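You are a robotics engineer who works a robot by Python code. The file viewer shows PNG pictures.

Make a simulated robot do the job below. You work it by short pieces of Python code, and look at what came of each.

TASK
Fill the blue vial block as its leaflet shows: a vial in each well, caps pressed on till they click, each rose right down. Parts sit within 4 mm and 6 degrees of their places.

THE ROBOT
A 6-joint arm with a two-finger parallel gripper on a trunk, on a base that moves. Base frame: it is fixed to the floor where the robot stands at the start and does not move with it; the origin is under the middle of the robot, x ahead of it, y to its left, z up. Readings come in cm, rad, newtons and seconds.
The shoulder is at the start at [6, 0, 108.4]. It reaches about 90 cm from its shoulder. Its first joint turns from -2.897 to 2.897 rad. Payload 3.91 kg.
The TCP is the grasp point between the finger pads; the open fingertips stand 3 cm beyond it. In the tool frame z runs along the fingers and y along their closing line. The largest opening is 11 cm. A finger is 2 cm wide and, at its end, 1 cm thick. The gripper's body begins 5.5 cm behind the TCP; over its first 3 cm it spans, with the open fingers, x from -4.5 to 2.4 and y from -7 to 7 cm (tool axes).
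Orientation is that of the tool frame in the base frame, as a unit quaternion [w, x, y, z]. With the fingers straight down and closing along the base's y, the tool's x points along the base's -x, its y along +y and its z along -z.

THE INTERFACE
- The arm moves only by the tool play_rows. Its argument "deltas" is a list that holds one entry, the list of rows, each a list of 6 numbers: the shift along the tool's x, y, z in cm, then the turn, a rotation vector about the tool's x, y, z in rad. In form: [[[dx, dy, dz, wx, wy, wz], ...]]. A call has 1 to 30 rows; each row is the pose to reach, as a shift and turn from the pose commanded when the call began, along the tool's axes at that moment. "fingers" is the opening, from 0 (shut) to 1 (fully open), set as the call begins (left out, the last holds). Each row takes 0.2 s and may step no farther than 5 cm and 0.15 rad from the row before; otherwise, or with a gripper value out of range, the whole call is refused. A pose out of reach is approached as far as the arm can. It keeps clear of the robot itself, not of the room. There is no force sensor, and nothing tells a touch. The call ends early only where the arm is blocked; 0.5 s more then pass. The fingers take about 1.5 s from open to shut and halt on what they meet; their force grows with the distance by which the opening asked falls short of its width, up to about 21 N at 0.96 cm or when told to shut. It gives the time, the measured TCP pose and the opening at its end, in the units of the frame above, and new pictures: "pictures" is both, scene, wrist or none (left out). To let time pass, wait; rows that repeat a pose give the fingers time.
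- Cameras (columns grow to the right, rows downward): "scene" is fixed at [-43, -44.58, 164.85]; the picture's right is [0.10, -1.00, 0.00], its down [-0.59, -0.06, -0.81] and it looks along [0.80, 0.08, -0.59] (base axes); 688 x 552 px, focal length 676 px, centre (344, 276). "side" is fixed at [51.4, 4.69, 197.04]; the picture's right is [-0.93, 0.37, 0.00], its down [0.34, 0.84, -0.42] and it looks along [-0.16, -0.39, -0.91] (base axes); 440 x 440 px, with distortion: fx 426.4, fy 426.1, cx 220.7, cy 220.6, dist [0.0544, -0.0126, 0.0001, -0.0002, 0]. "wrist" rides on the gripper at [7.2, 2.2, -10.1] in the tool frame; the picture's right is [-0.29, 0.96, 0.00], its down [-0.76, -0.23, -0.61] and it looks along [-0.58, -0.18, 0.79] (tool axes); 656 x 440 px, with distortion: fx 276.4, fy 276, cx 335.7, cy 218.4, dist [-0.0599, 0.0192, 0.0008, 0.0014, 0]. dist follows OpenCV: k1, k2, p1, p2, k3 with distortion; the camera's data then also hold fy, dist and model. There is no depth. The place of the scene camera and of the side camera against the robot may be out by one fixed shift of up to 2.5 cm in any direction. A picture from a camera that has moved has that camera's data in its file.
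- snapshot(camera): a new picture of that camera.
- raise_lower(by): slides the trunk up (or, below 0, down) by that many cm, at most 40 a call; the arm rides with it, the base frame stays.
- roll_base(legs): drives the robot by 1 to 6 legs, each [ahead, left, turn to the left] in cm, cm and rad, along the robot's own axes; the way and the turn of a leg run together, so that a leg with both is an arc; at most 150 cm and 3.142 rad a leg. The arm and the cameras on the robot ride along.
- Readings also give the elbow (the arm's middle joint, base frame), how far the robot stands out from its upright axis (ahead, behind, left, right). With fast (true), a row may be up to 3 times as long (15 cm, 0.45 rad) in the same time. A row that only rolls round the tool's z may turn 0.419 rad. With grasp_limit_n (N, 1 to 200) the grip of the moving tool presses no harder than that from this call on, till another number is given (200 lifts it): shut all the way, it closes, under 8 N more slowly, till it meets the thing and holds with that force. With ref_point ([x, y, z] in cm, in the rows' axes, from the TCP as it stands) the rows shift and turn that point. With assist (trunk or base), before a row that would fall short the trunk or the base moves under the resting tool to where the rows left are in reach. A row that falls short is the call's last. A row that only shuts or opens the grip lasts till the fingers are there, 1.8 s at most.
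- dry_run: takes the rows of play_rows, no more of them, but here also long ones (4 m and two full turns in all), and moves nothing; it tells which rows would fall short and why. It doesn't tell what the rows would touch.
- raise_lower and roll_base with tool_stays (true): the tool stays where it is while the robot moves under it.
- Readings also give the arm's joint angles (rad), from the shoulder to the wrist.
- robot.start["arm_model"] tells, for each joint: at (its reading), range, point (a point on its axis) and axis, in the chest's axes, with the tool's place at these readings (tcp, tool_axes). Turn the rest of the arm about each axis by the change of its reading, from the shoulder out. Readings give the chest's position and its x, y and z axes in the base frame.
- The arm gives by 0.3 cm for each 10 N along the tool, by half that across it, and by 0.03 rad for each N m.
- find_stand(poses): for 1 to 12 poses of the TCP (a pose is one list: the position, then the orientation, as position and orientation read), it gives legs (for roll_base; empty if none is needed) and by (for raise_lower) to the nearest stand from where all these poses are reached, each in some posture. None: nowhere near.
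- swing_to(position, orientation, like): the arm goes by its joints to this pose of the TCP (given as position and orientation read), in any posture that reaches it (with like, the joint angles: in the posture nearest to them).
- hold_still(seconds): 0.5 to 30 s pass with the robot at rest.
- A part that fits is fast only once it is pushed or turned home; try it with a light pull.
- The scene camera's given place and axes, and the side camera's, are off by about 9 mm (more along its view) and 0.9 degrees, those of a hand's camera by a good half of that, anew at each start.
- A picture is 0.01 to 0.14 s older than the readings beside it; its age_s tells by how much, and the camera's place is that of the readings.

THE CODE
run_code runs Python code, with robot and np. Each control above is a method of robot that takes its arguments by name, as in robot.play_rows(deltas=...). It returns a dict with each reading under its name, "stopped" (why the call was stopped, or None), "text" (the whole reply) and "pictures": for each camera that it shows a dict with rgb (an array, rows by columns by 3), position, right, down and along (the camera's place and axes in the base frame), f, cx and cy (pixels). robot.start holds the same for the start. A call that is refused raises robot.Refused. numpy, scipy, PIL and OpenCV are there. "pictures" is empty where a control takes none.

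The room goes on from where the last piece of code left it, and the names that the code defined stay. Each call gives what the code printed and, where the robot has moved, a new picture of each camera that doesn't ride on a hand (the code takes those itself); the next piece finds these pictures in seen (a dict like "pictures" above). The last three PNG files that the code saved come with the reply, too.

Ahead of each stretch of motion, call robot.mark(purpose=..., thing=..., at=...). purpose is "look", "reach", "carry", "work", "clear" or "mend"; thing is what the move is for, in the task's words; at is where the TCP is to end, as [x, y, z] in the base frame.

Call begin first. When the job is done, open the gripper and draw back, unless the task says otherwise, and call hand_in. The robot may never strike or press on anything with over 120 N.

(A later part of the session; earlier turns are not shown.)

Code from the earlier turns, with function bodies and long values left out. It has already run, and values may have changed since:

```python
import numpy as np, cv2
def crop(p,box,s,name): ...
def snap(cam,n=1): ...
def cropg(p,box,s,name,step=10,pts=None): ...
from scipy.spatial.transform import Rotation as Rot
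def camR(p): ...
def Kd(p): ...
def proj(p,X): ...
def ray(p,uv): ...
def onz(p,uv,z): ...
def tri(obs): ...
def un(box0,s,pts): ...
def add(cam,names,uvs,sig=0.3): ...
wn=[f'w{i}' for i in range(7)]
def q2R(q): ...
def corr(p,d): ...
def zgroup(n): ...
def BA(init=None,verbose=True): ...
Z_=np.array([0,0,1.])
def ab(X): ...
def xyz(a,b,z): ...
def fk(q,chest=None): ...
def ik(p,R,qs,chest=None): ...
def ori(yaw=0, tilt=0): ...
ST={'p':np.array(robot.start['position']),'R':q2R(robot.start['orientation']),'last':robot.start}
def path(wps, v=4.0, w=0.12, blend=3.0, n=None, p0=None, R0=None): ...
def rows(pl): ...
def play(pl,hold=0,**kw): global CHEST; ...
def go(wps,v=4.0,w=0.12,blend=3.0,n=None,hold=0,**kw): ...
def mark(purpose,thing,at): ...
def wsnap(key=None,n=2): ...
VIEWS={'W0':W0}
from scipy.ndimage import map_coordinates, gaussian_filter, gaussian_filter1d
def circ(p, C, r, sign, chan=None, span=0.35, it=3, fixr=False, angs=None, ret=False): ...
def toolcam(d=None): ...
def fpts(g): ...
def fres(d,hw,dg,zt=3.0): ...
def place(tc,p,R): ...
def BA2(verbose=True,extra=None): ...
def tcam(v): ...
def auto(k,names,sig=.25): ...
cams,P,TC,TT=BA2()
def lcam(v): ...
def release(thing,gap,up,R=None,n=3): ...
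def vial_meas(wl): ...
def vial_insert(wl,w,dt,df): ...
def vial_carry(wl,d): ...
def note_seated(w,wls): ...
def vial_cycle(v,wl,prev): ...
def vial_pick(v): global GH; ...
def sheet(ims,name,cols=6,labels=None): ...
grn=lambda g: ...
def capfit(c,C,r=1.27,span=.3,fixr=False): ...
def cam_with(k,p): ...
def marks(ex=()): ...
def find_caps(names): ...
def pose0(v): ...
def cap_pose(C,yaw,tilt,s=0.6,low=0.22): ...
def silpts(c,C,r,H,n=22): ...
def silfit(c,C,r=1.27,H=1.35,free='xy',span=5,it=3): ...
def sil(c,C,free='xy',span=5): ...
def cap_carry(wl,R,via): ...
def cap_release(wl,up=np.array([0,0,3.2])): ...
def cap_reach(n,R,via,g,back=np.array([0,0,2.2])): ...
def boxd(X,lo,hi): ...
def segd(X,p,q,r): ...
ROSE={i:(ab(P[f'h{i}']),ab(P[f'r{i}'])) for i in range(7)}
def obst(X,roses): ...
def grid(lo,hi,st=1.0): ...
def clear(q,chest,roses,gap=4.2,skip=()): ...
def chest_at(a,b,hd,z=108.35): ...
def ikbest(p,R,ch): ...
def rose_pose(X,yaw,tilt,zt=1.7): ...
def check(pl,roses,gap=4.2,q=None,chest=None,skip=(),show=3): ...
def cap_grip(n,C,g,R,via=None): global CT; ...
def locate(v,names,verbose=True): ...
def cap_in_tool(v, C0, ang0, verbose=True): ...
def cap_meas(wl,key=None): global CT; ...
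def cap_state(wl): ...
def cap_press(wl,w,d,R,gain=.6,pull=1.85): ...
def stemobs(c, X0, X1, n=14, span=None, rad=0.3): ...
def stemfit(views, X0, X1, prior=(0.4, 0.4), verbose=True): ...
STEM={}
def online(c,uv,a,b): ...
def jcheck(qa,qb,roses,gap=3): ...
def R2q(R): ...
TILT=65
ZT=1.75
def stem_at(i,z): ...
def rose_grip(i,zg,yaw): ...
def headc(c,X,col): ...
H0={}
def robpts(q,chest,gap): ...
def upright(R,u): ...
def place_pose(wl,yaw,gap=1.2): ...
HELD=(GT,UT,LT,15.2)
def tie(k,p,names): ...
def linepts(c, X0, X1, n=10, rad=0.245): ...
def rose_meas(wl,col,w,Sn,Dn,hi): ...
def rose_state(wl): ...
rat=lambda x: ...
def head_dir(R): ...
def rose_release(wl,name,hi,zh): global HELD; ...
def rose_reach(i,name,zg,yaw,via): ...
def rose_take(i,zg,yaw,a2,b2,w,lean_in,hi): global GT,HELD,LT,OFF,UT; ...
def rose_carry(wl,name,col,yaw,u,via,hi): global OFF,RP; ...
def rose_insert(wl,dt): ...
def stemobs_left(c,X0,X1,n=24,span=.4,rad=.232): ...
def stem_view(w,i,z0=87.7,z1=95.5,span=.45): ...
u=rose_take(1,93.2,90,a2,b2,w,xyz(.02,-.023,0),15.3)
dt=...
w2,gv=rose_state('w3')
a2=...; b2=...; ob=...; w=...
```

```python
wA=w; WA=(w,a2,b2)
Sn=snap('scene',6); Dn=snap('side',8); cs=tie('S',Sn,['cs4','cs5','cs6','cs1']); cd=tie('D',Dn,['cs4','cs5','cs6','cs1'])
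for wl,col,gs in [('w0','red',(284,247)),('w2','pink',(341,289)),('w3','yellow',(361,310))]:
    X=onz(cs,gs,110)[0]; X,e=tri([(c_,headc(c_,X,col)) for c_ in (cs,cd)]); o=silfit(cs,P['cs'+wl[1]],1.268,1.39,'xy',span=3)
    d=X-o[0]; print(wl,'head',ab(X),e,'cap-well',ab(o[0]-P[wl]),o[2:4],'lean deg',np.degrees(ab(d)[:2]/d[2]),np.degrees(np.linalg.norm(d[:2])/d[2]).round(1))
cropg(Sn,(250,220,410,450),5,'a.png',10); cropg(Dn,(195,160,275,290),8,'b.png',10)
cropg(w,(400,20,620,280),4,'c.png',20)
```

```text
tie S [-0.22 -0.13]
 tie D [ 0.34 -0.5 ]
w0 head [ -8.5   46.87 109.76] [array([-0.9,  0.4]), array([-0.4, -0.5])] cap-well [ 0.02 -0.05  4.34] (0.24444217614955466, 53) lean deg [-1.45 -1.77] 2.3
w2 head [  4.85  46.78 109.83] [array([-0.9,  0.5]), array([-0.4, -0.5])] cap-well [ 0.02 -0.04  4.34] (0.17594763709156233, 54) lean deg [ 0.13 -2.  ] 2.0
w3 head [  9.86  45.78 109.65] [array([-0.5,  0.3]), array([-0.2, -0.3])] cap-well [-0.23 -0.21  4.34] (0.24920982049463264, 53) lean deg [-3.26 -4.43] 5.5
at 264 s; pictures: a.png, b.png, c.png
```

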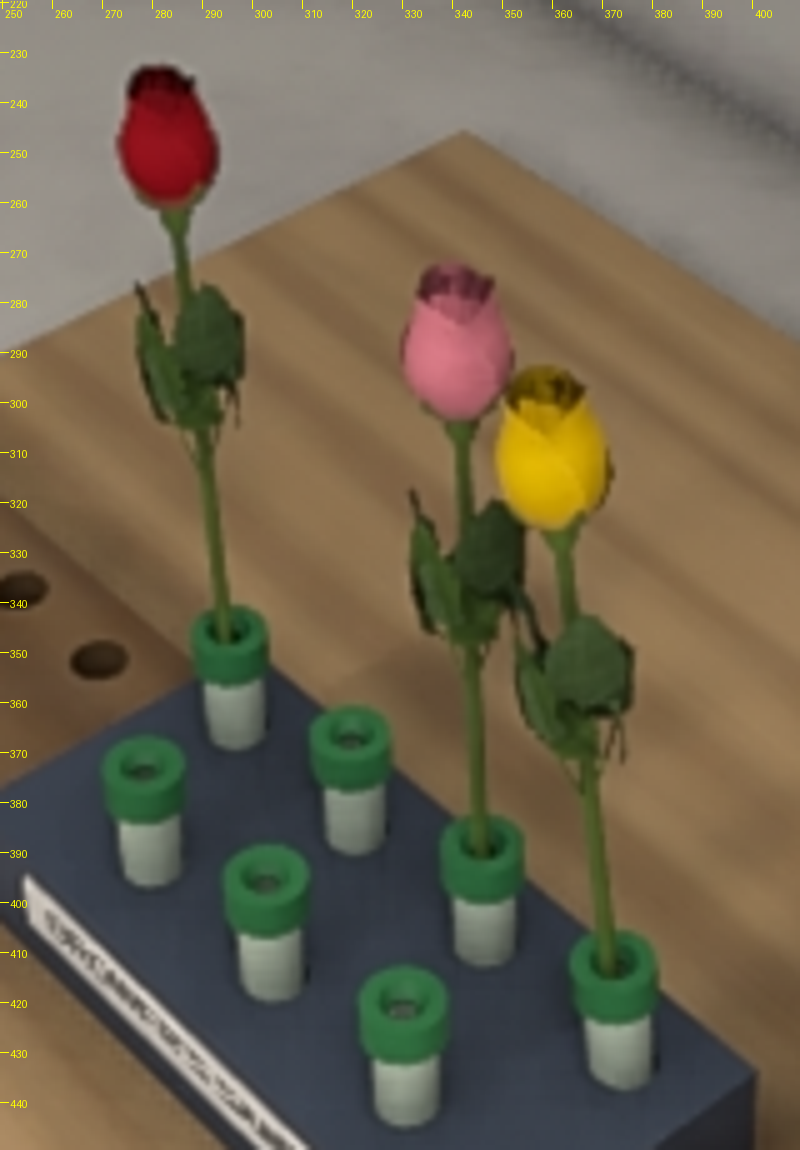

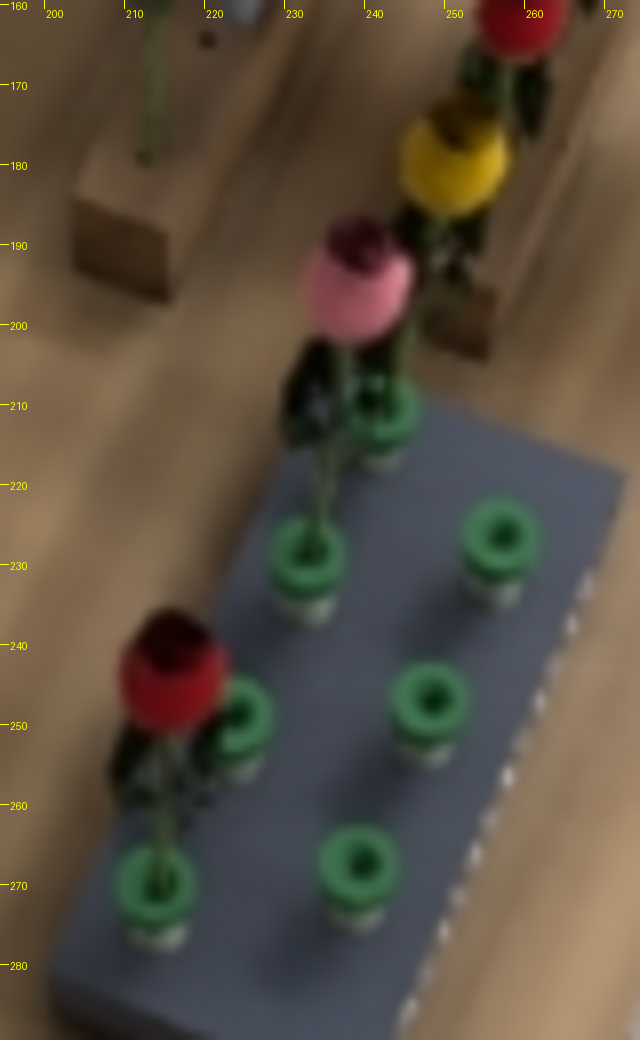

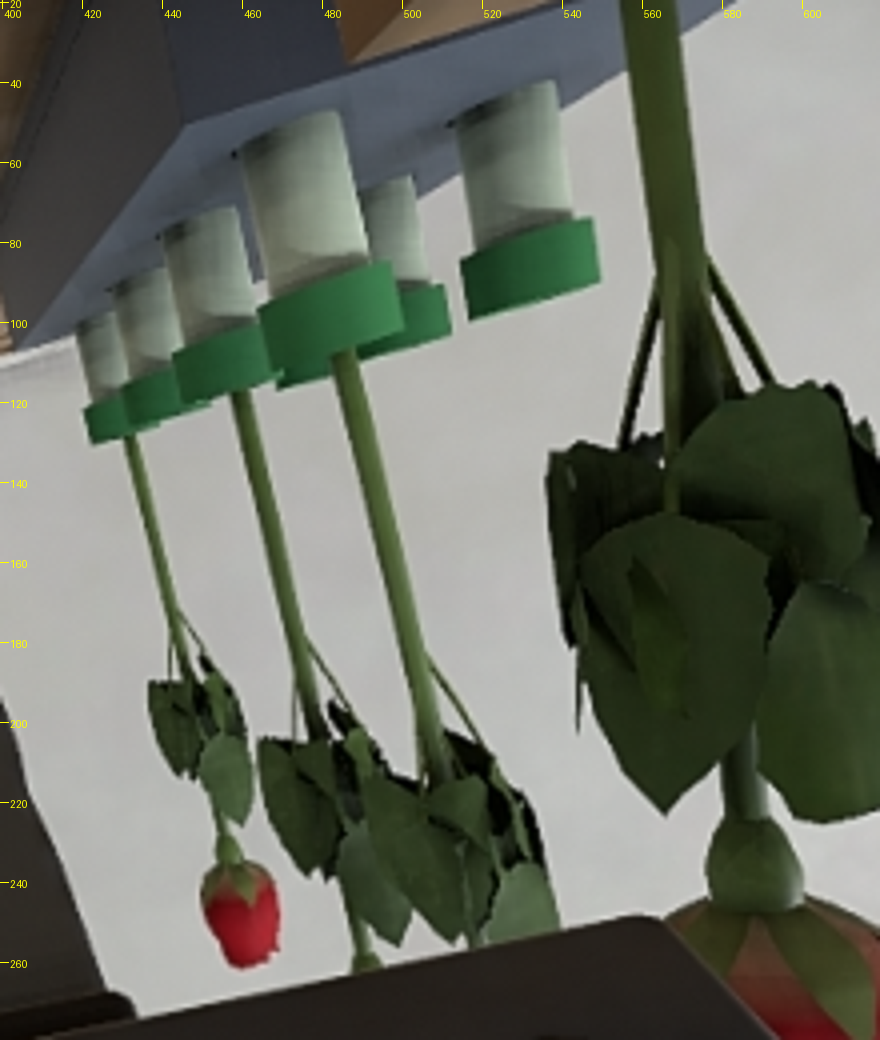

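```python
ROSE['w0']=(ROSE['w0'][0],np.array([-8.5,46.9,109.8])); ROSE['w2']=(ROSE['w2'][0],np.array([4.85,46.8,109.8])); ROSE['w3']=(ROSE['w3'][0],np.array([9.86,45.8,109.7]))
CS3=P.pop('cs3')
w,a2,b2=WA
u=rose_take(0,93.6,90,a2,b2,w,xyz(.022,-.023,0),14.9)
dt,ln=rose_carry('w1','tall white rose','white',4,u,[(xyz(37,59,106),ori(88,TILT)),(xyz(42,49,106),ori(68,TILT)),(xyz(37,38,106.5),ori(42,TILT)),(xyz(8,36.5,107),ori(12,TILT)),(xyz(-1,39,107),ori(4,TILT))],14.9)
```

```text
t265.2 at [20.34 59.21 94.36] err [-0.06  0.15  0.08] rot [-4. -3. -3.] gap 2.81 chestz 108.31 
 stem 0 both 24 foot [18.77 59.27 87.7 ] shift [0.04 0.16 0.  ] [0.04 0.16 0.  ] lean [  1.25  -2.23 100.  ]
 hole axis off the pads by -0.23
t266.0 at [20.45 59.11 94.42] err [0.05 0.05 0.14] rot [ 0.  3. -4.] gap 0.4 chestz 108.31 
 stem 0 both 20 foot [18.74 59.18 87.7 ] shift [0.01 0.07 0.  ] [0.04 0.15 0.  ] lean [  1.76  -0.39 100.  ]
 grip [ 0.   -0.03  1.8 ] below grip 12.28
 rows 30 ik err 0.00 max dq [0.22 0.1  0.   0.19 0.47 0.13 0.29] q end [-0.29  0.83  0.    1.34  1.68 -0.86 -1.14] min|q6| 0.52
 closest [(1.4, ('body', 'rosew2'), 29), (2.2, ('bloom', 'rosew2'), 28), (2.2, ('body', 'rose6'), 1), (2.4, ('body', 'rosew0'), 29), (2.6, ('fing', 'rosew2'), 28)]
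t273.1 at [ -1.51  45.8  104.63] err [ 0.01 -0.09  0.12] rot [ 5.  1. -1.] gap 0.4 chestz 108.38 
t273.3 at [ -1.51  45.81 104.63] err [ 0.01 -0.07  0.12] rot [ 5.  1. -1.] gap 0.4 chestz 108.38 
 tie S [-0.38 -0.12]
 tie D [ 0.12 -0.27]
 pts 8 4 16 head px [] 
 model tip-cap [-0.04  0.03  1.03] seen tip-cap [-0.05  0.17  1.03] lean [  0.03  -0.35 100.  ]
at 273 s; pictures: scene, side, c.png, b.png, a.png
```

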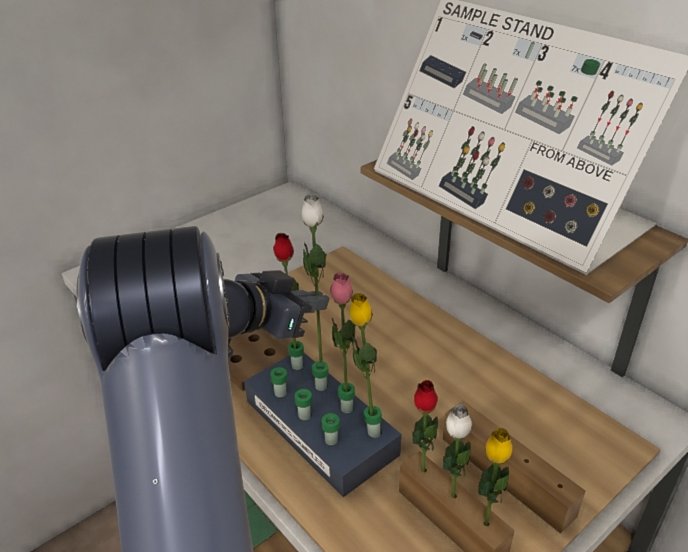

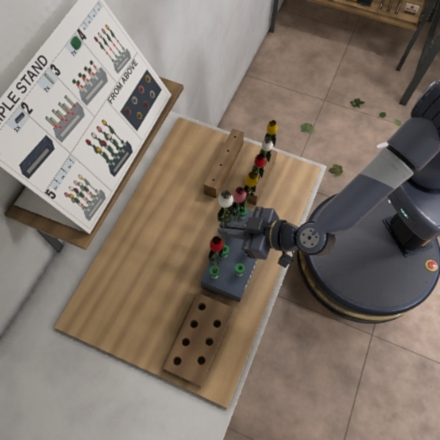

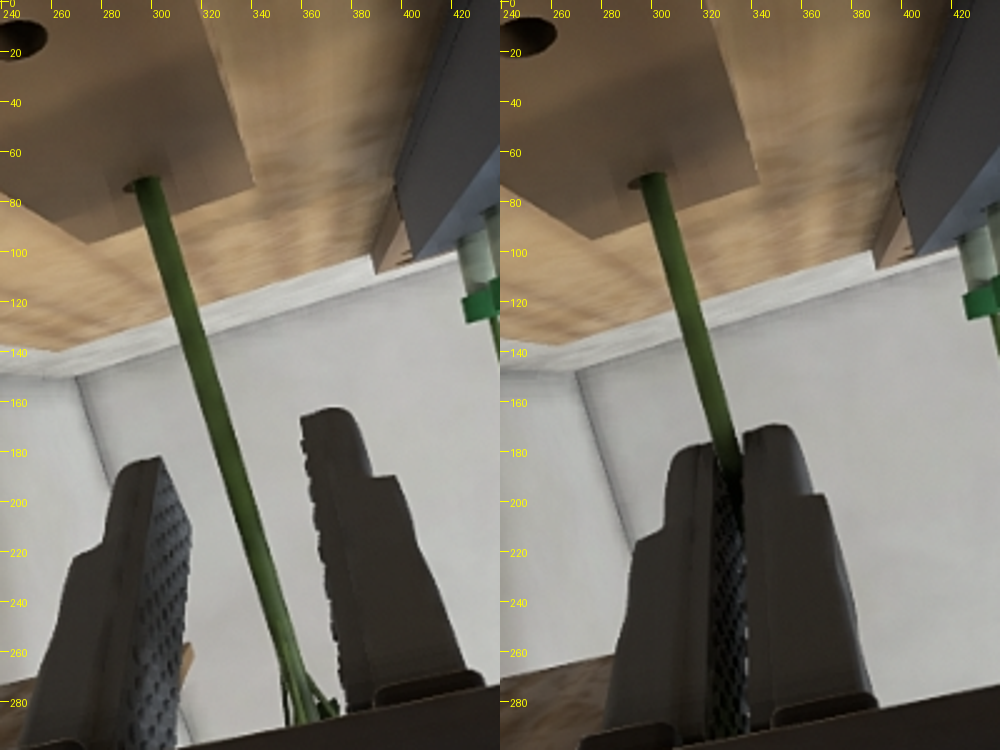

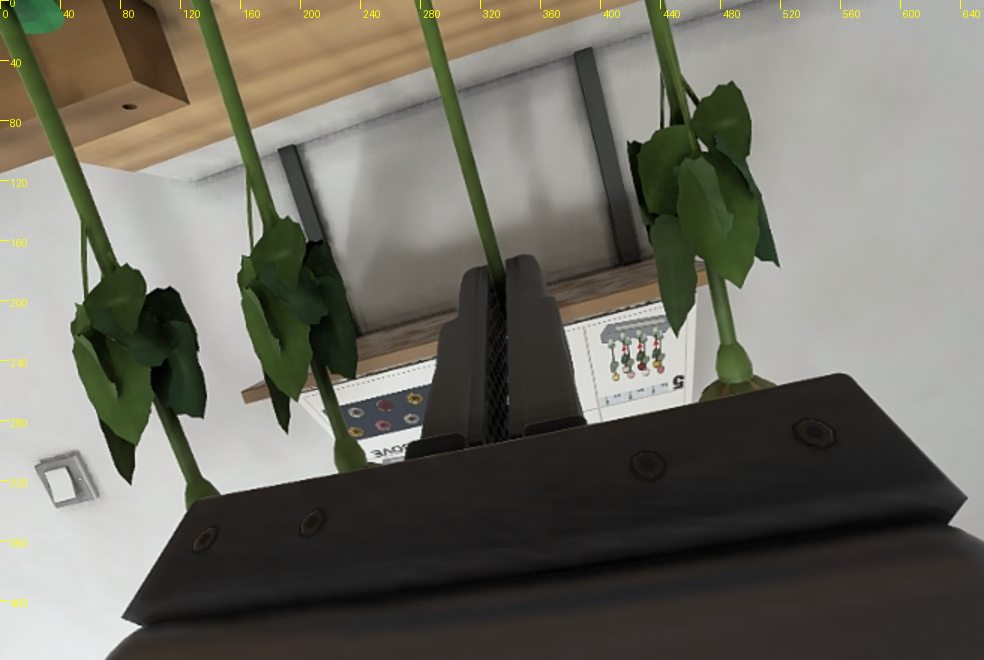

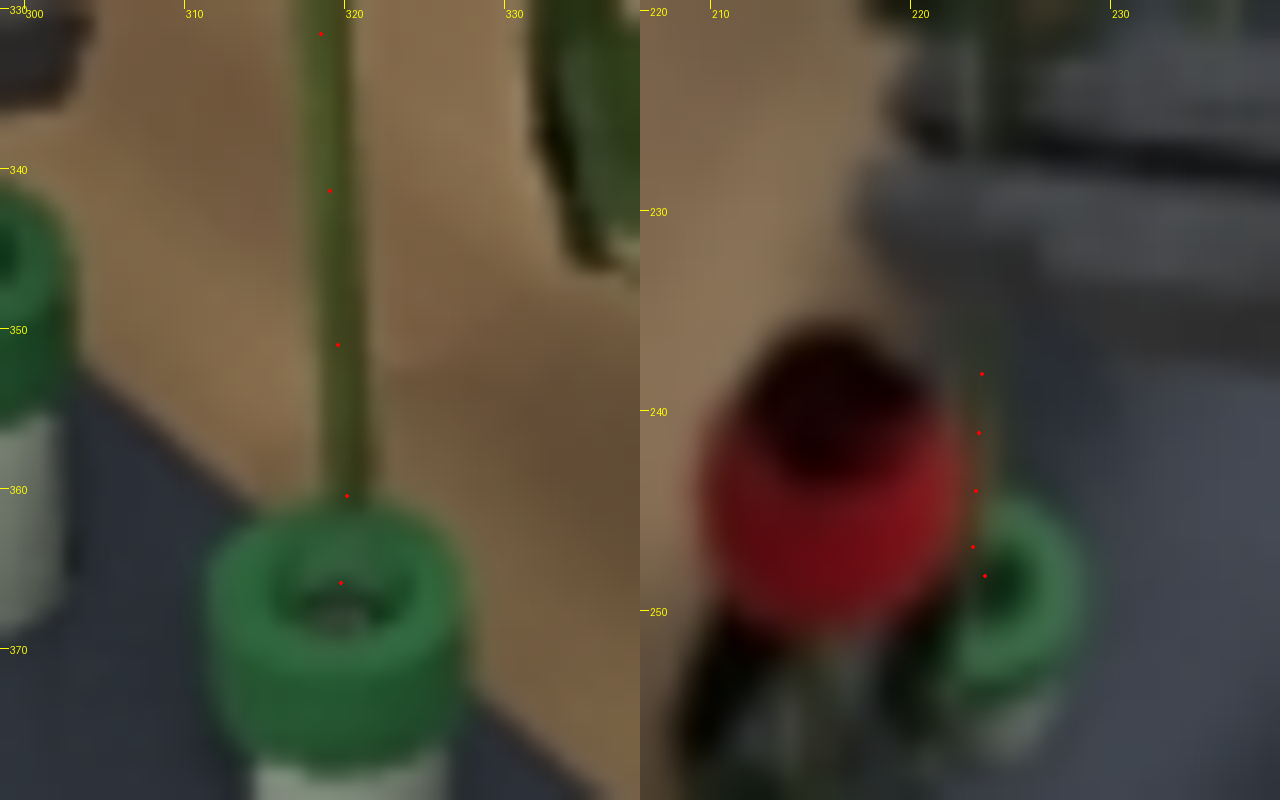

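```python
def rose_insert(wl,dt):
    assert np.linalg.norm(dt[:2])<.45
    p=ST['p']-.85*np.r_[dt[:2],0]; h=dt[2]; R=ST['R']; rat=lambda x:(p-[0,0,h-x],R)
    play([rat(.6),rat(.15),rat(-.4),rat(-1.2)]); w1,gv=rose_state(wl); assert gv<.3
    play([rat(x) for x in (-2.2,-3.7,-5.2,-6.4,-7.2,-7.75,-8.05)]); w2,gv=rose_state(wl)
    cropg(w2,(200,0,460,240),2.5,'c.png',20); return gv
def rose_release(wl,name,gv,zh):
    global HELD
    HELD=None; h=head_dir(ST['R']); t=ST['p']-5*h+[0,0,1.0]; mark('clear',name,t)
    if gv>.1: play([(ST['p']+[0,0,gv-.04],ST['R'])])
    play([(ST['p'],ST['R'])]*2+path([(t,ST['R'])],n=4),fingers=2.8/11)
    ROSE[wl]=(ab(P['cs'+wl[1]]),np.r_[ab(P['cs'+wl[1]])[:2],zh])
    w=wsnap('rr'+wl[1],2); locate(w,marks()); return w
def leans(wls):
    Sn=snap('scene',6); Dn=snap('side',8); cs=cam_with('S',Sn); cs['cx']+=-.27; cs['cy']+=-.11; cd=cam_with('D',Dn); cd['cx']+=.22; cd['cy']+=-.38; pts=[]
    for wl in wls:
        zh=109.8 if wl in wn[:4] else 102.7; X=np.r_[P[wl][:2],zh]; pts+=[X,P[wl]+[0,0,4.34]]
    cropg(Sn,(250,220,410,450),5,'a.png',10,proj(cs,pts)); cropg(Dn,(195,160,275,290),8,'b.png',10,proj(cd,pts)); return cs,cd
gv=rose_insert('w1',xyz(-.05,.14,1.03)); assert .1<gv<.7
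w=rose_release('w1','tall white rose',gv,110); cropg(w,(0,0,656,440),2,'c.png',40)
cs,cd=leans(wn[:4])
```

```text
t274.7 at [ -1.49  45.8  102.22] err [-0.02  0.03 -0.06] rot [ 5.  1. -1.] gap 0.4 chestz 108.38 
  tip-cap [ 0.03 -0.02 -1.25] give [-0.01  0.03 -0.03]
t276.4 at [-1.46 45.71 95.66] err [ 0.01 -0.06  0.23] rot [9. 2. 1.] gap 0.4 chestz 108.4 
  tip-cap [-0.09 -0.05 -7.78] give [-0.12 -0.06  0.29]
t277.1 at [-1.39 45.71 95.7 ] err [ 0.08 -0.06  0.02] rot [ 5.  1. -1.] gap 0.4 chestz 108.37 
t279.3 at [-1.06 40.74 96.44] err [ 0.06 -0.04  0.01] rot [-0. -6. -1.] gap 2.82 chestz 108.38 
no marks
at 280 s; pictures: scene, side, c.png, a.png, b.png
```

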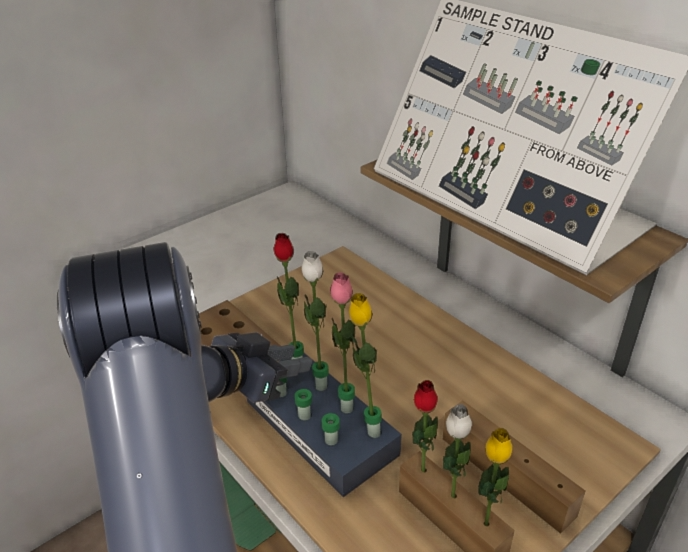

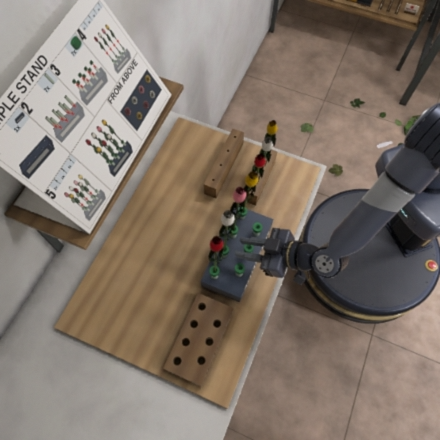

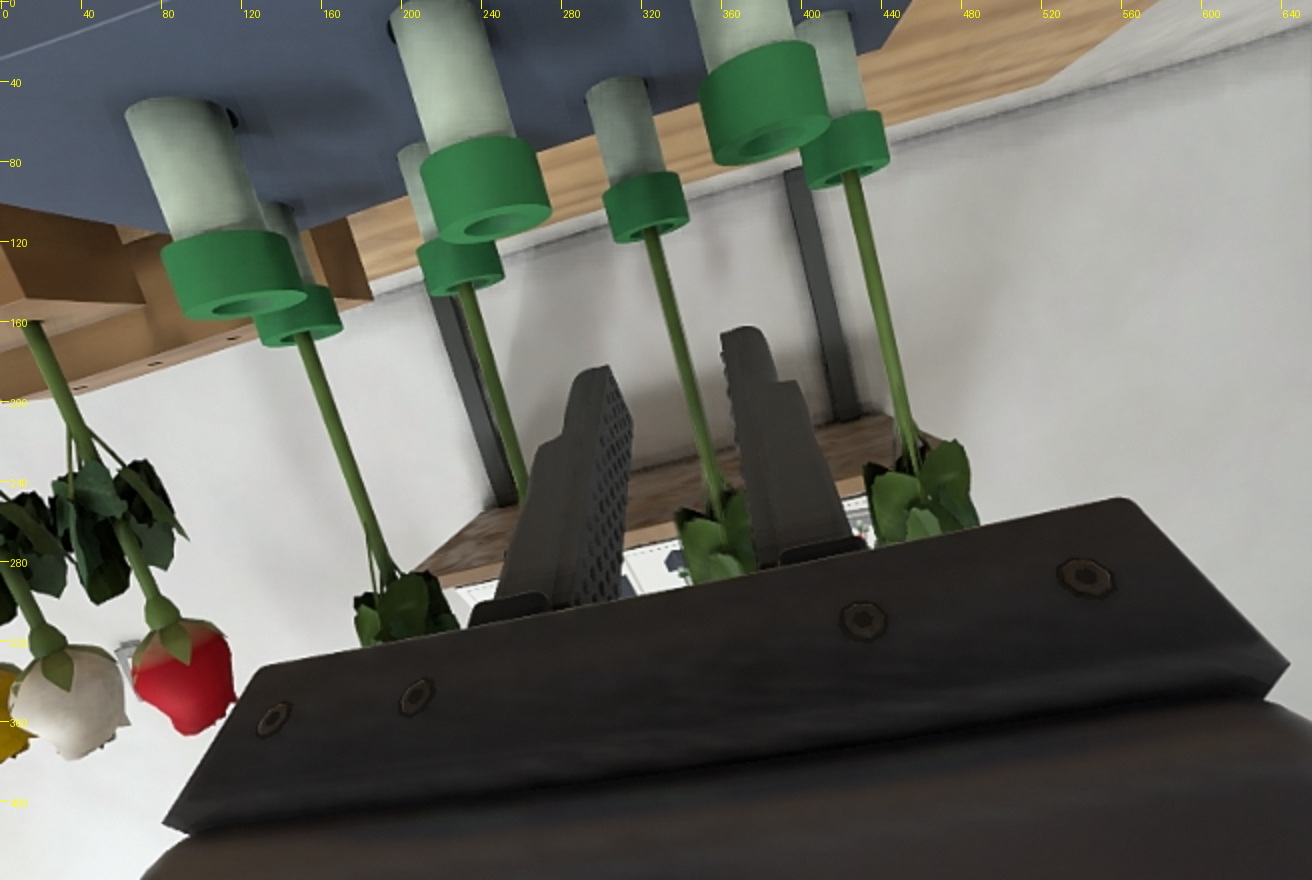

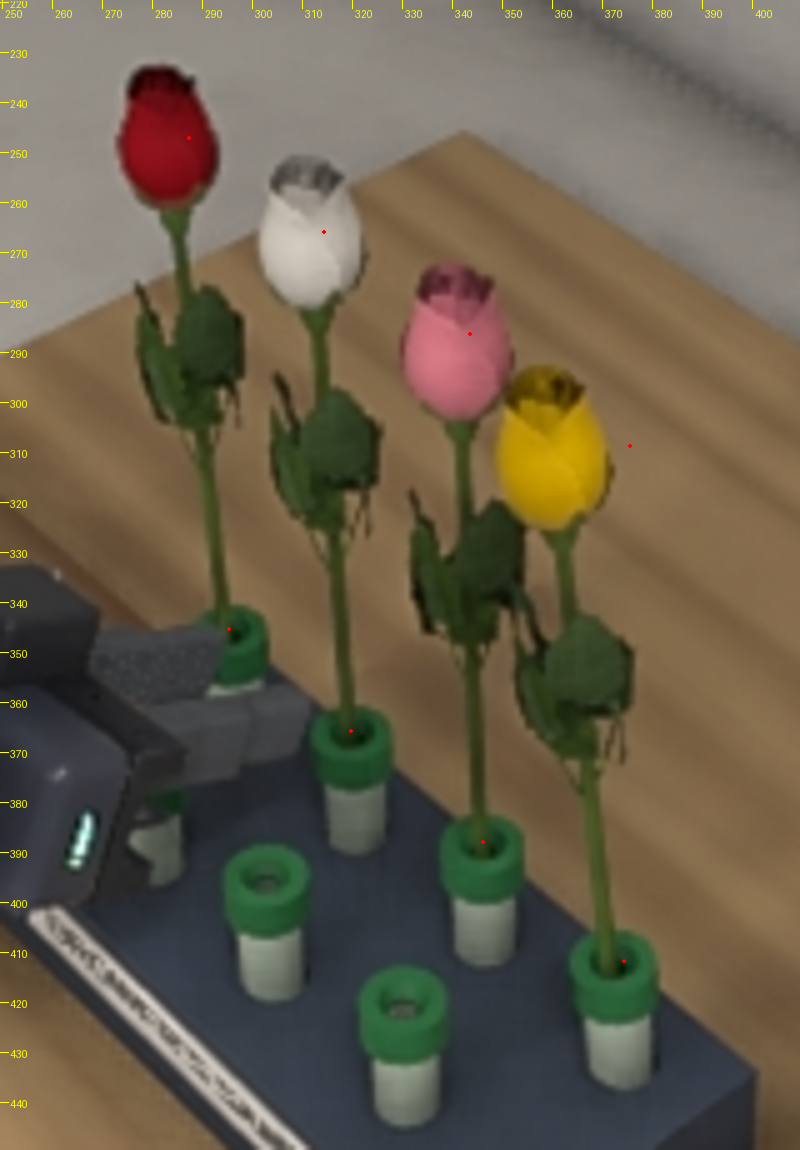

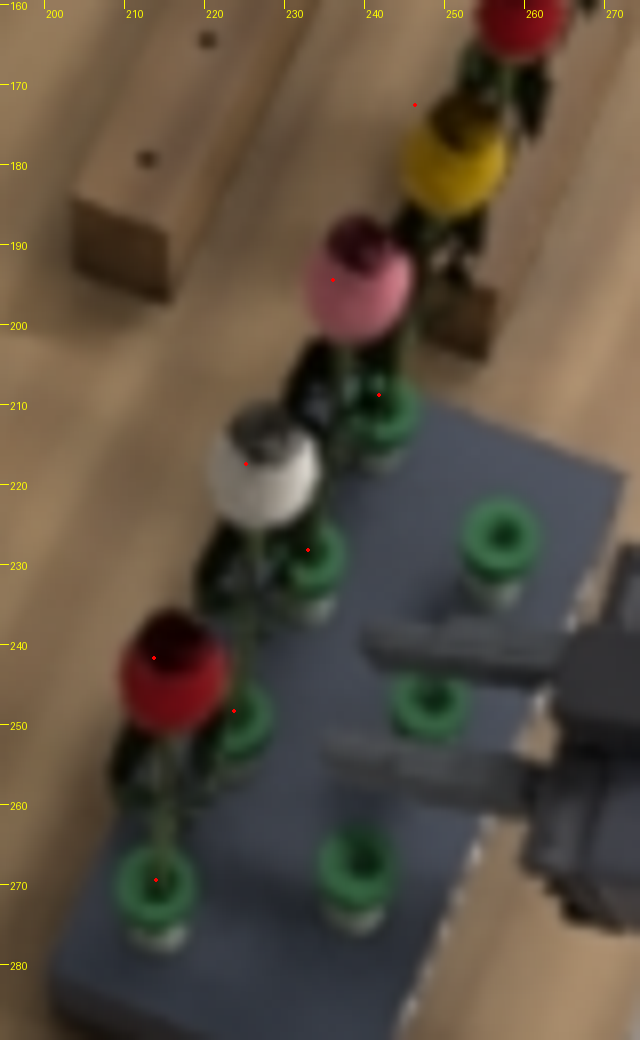

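```python
F0=P['w3']+xyz(.05,.05,-3.3); Hd=xyz(9.86,45.85,109.7); u=(Hd-F0)/(Hd-F0)[2]
X0,X1=F0+u*8.6,F0+u*14.2; vs=[]
for k in ('rr1','ar0','gr0'):
    c=lcam(VIEWS[k]); ob=stemobs(c,X0,X1,n=16,span=.3,rad=.235); print(k,len(ob)); vs.append((c,ob,.08))
vs.append((cs,linepts(cs,X0,X1),.05)); print(len(vs[-1][1]))
a,b,n=stemfit(vs,X0,X1,prior=(.2,.2)); print(ab(a),ab(a-X0),ab(b-X1),'lean',ab((b-a)/(b-a)[2])*100,ab(u)*100)
STEM[7]=((a+X0)/2,(b+X1)/2); u=(STEM[7][1]-STEM[7][0]); u/=np.linalg.norm(u); F0=stem_at(7,82.83); print('foot-well',ab(F0-P['w3']))
def leanR(u): return Rot.from_rotvec(np.cross(Z_,u)/np.linalg.norm(np.cross(Z_,u))*np.arccos(u[2])).as_matrix()
RY=leanR(u)@ori(0,TILT); OFF=xyz(0,-.02,.03)
g=stem_at(7,94.9)-RY@[0,-.025,ZT]-OFF; hy=head_dir(RY)
ROSE['w1']=(ROSE['w1'][0],np.array([-1.6,46.9,109.8]))
pl=path([(g-6.2*hy+xyz(-2,0,1.0),RY),(g-3.5*hy,RY)],v=3,blend=1.5); q,cl,e=check(pl,ROSE,2.8,show=5); assert cl>1
check(path([(g,RY)],p0=pl[-1][0],R0=RY),{k:v for k,v in ROSE.items() if k!='w3'},2.8,q=q)
mark('mend','tall yellow rose',g); play(pl)
w=wsnap('ay',3); pt,Rt=locate(w,marks()); a2,b2,ob=stem_view(w,7,91.2,96.5,.35); cropg(w,(0,0,656,440),1.5,'b.png',40,[o[0] for o in ob])
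```

```text
rr1 16
ar0 16
gr0 16
7
[10.95 46.94 91.43] [ 0.16 -0.05  0.  ] [ 0.22 -0.1   0.  ] lean [ -4.07  -7.18 100.  ] [ -5.1   -6.22 100.  ]
foot-well [ 0.09  0.07 -3.3 ]
 rows 6 ik err 0.00 max dq [0.05 0.03 0.   0.09 0.07 0.04 0.07] q end [-0.28  0.88  0.    1.78  1.3  -1.01 -0.56] min|q6| 0.93
 closest [(3.4, ('fing', 'caps'), 5), (3.5, ('fing', 'rosew3'), 5), (4.2, ('fing', 'rosew1'), 0), (4.3, ('fing', 'rosew2'), 0), (6.1, ('fing', 'rosew0'), 0)]
 rows 3 ik err 0.00 max dq [0.04 0.01 0.   0.03 0.03 0.03 0.02] q end [-0.2   0.9   0.    1.71  1.25 -0.97 -0.59] min|q6| 0.97
 closest [(2.7, ('fing', 'rosew2'), 2), (3.4, ('body', 'rosew2'), 2), (3.6, ('fing', 'caps'), 0)]
t281.7 at [10.63 41.61 95.47] err [ 0.05 -0.01 -0.03] rot [-0.  1.  2.] gap 2.82 chestz 108.38 
no marks
 stem 7 both 24 foot [10.92 46.97 91.2 ] shift [ 0.04 -0.01  0.  ] [ 0.06 -0.01  0.  ] lean [ -4.24  -6.75 100.  ]
at 282 s; pictures: scene, side, b.png
```

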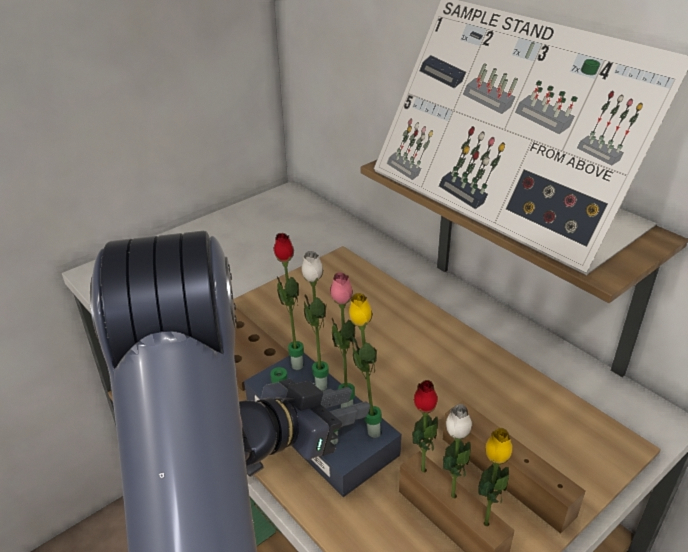

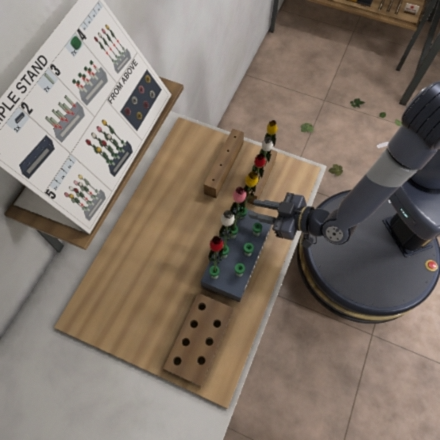

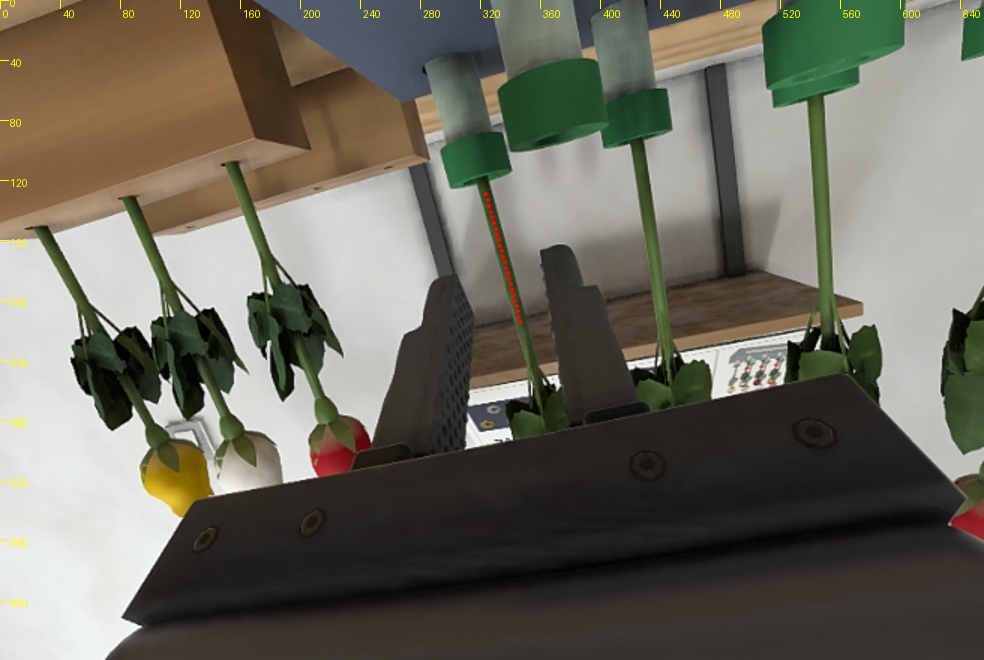

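```python
g=g+xyz(.03,0,0); go([(g,RY)],n=4)
r=play([(ST['p'],ST['R'])],fingers=0); assert .2<r['finger_gap']<.7
w=wsnap('hy',2); locate(w,[],False); i1=cropg(w,(200,0,460,240),2.5,None,20)
dirn=u*[1,1,0]; dirn/=np.linalg.norm(dirn); u2=Z_+np.tan(np.radians(.8))*dirn; u2/=np.linalg.norm(u2)
Q=leanR(u2)@leanR(u).T; F1=P['w3']+xyz(.02,.02,-3.3-.07)
t=F1+Q@(ST['p']+OFF-F0)-OFF; print(ab(t-ST['p']))
go([(t,Q@RY)],n=4)
w=wsnap('hy2',2); pt,Rt=locate(w,marks(),False); i2=cropg(w,(200,0,460,240),2.5,None,20); sheet([i1,i2],'c.png')
c=lcam(w); x,U=cap_in_tool(w,Rt.T@(CS3-pt),np.radians(65)); print('cap-well',ab(pt+Rt@x[:3]-P['w3']))
cs,cd=leans(wn[:4]); X,e=tri([(c_,headc(c_,np.r_[P['w3'][:2],109.8],'yellow')) for c_ in (cs,cd)]); print('head-well',ab(X-P['w3']))
```

```text
t282.8 at [10.61 45.04 95.54] err [-0.08 -0.08  0.04] rot [ 1.  1. -1.] gap 2.82 chestz 108.38 
t283.5 at [10.72 45.04 95.61] err [ 0.03 -0.08  0.11] rot [-0.  1.  2.] gap 0.4 chestz 108.38 
[0.42 0.66 0.05]
t284.8 at [11.06 45.71 95.6 ] err [-0.05 -0.07  0.05] rot [3. 2. 1.] gap 0.4 chestz 108.38 
 cap in tool [ 3.84 -0.11  3.66] angle 65.4 inl 81 84
cap-well [0.08 0.01 4.49]
head-well [-0.43 -0.41 23.62]
at 285 s; pictures: scene, side, c.png, a.png, b.png
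```

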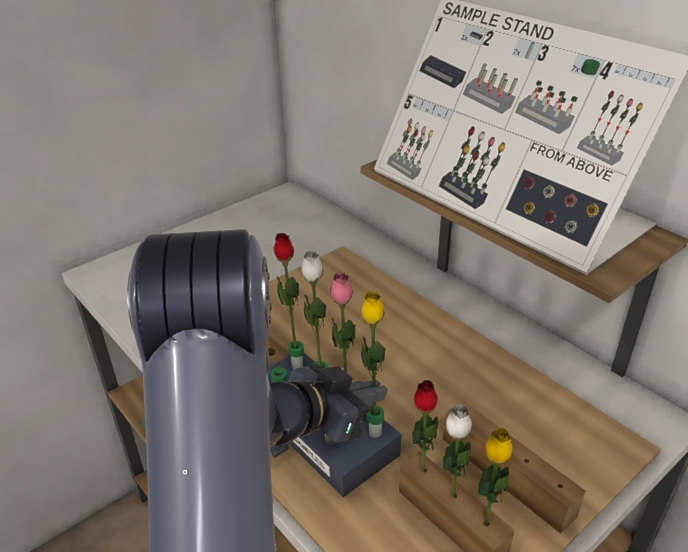

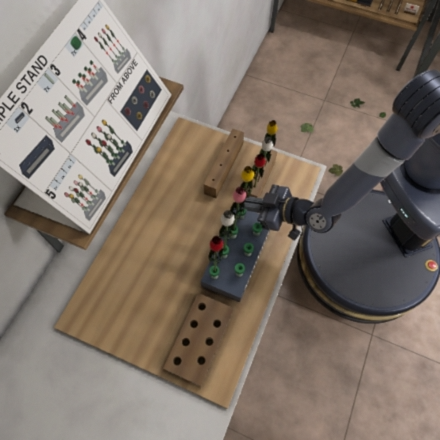

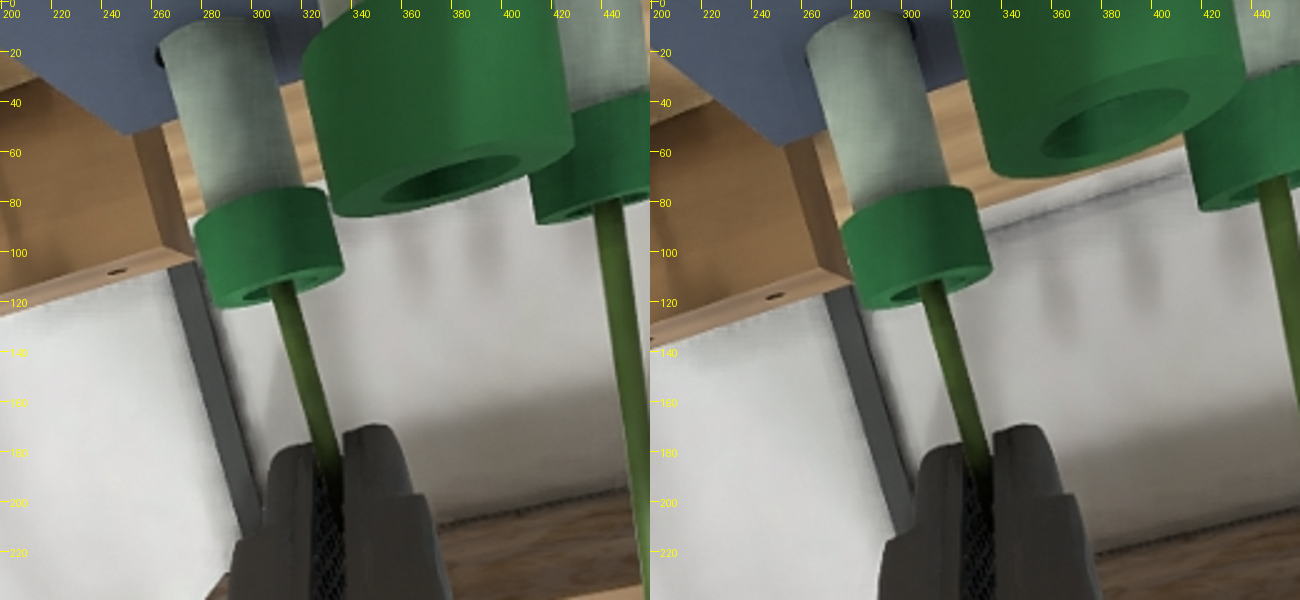

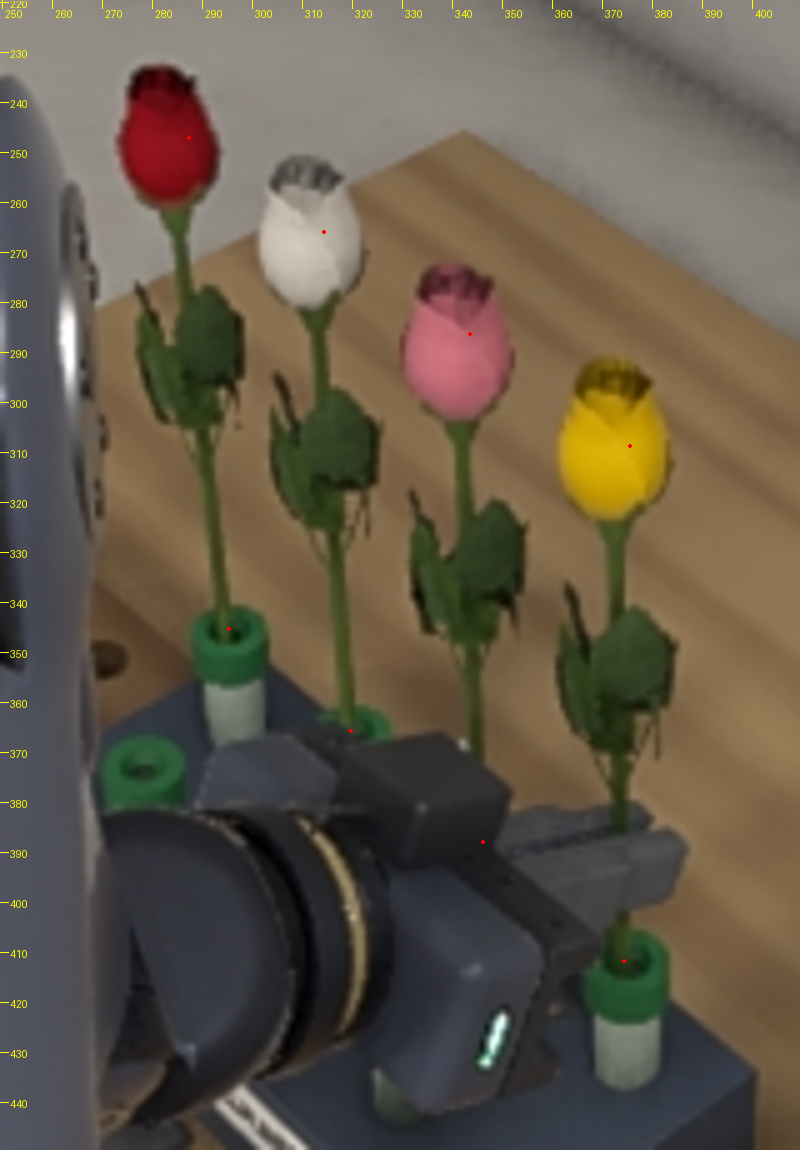

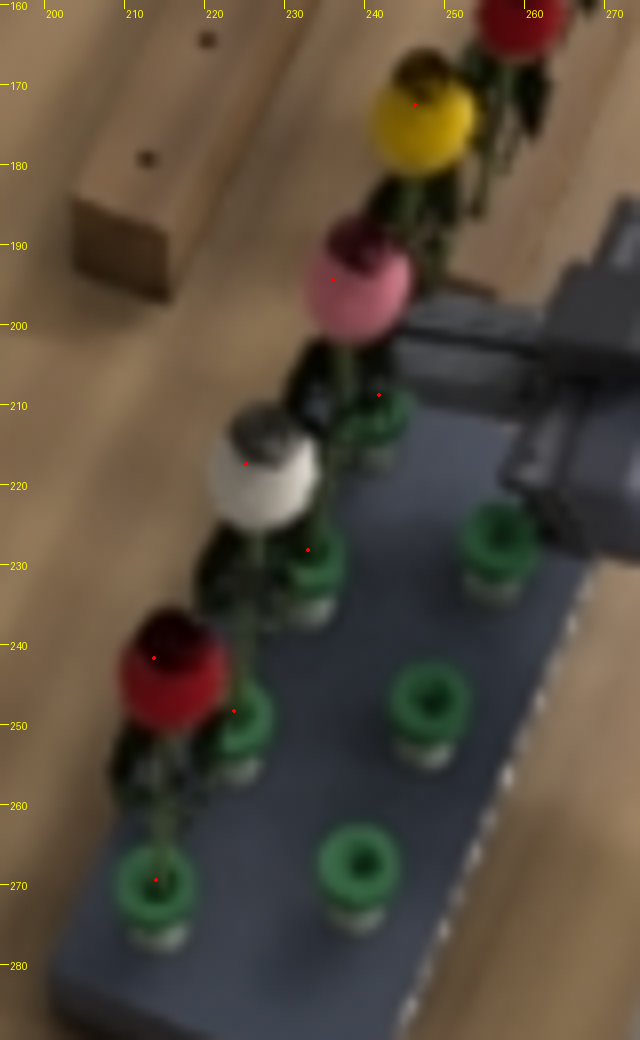

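```python
P['cs3']=CS3
w=rose_release('w3','tall yellow rose',0,110)
cs,cd=leans(wn[:4]); X,e=tri([(c_,headc(c_,np.r_[P['w3'][:2],109.8],'yellow')) for c_ in (cs,cd)]); print('head-well',ab(X-P['w3']))
ROSE['w3']=(ROSE['w3'][0],ab(X))
keys=list(VIEWS); keys=keys[keys.index('d0'):]
for i in (4,5,6):
    X0,X1=stem_at(i,87.6),stem_at(i,90.6); vs=[]
    for k in keys:
        if 'T' in VIEWS[k]:
            c=lcam(VIEWS[k]); ob=stemobs(c,X0,X1,span=.35,rad=.235)
            if len(ob)>=6: vs.append((c,ob,.06+.002*np.linalg.norm(c['position']-X0)))
    a,b,n=stemfit(vs,X0,X1); m=(a+b)/2; hd=P[f'r{i}']*.5+H0[i]*.5 if i!=5 else P['r5']
    ln=(hd-m)/(hd-m)[2]; print(i,n,'mid',ab(m),'shift',ab(m-(X0+X1)/2),'lean',ab((b-a)/(b-a)[2])*100,'by head',ab(ln)*100)
    ln=xyz(-.023,.022 if i==6 else -.022,1); STEM[i]=(m-1.5*ln,m+1.5*ln)
```

```text
t286.9 at [11.05 40.75 96.52] err [-0.03 -0.03 -0.03] rot [ 6.  2. -1.] gap 2.81 chestz 108.38 
no marks
head-well [ 0.31 -0.43 23.61]
4 19 mid [21.25 47.2  89.1 ] shift [-0.05 -0.11  0.  ] lean [ -2.    -3.45 100.  ] by head [ -2.37  -1.21 100.  ]
5 13 mid [26.84 47.2  89.1 ] shift [-0.04 -0.08  0.  ] lean [ -1.75  -1.17 100.  ] by head [ -1.92  -0.94 100.  ]
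6 8 mid [32.41 47.42 89.1 ] shift [ 0.07 -0.06  0.  ] lean [ -1.63   1.44 100.  ] by head [ -1.88   2.69 100.  ]
at 287 s; pictures: scene, side, a.png, b.png
```

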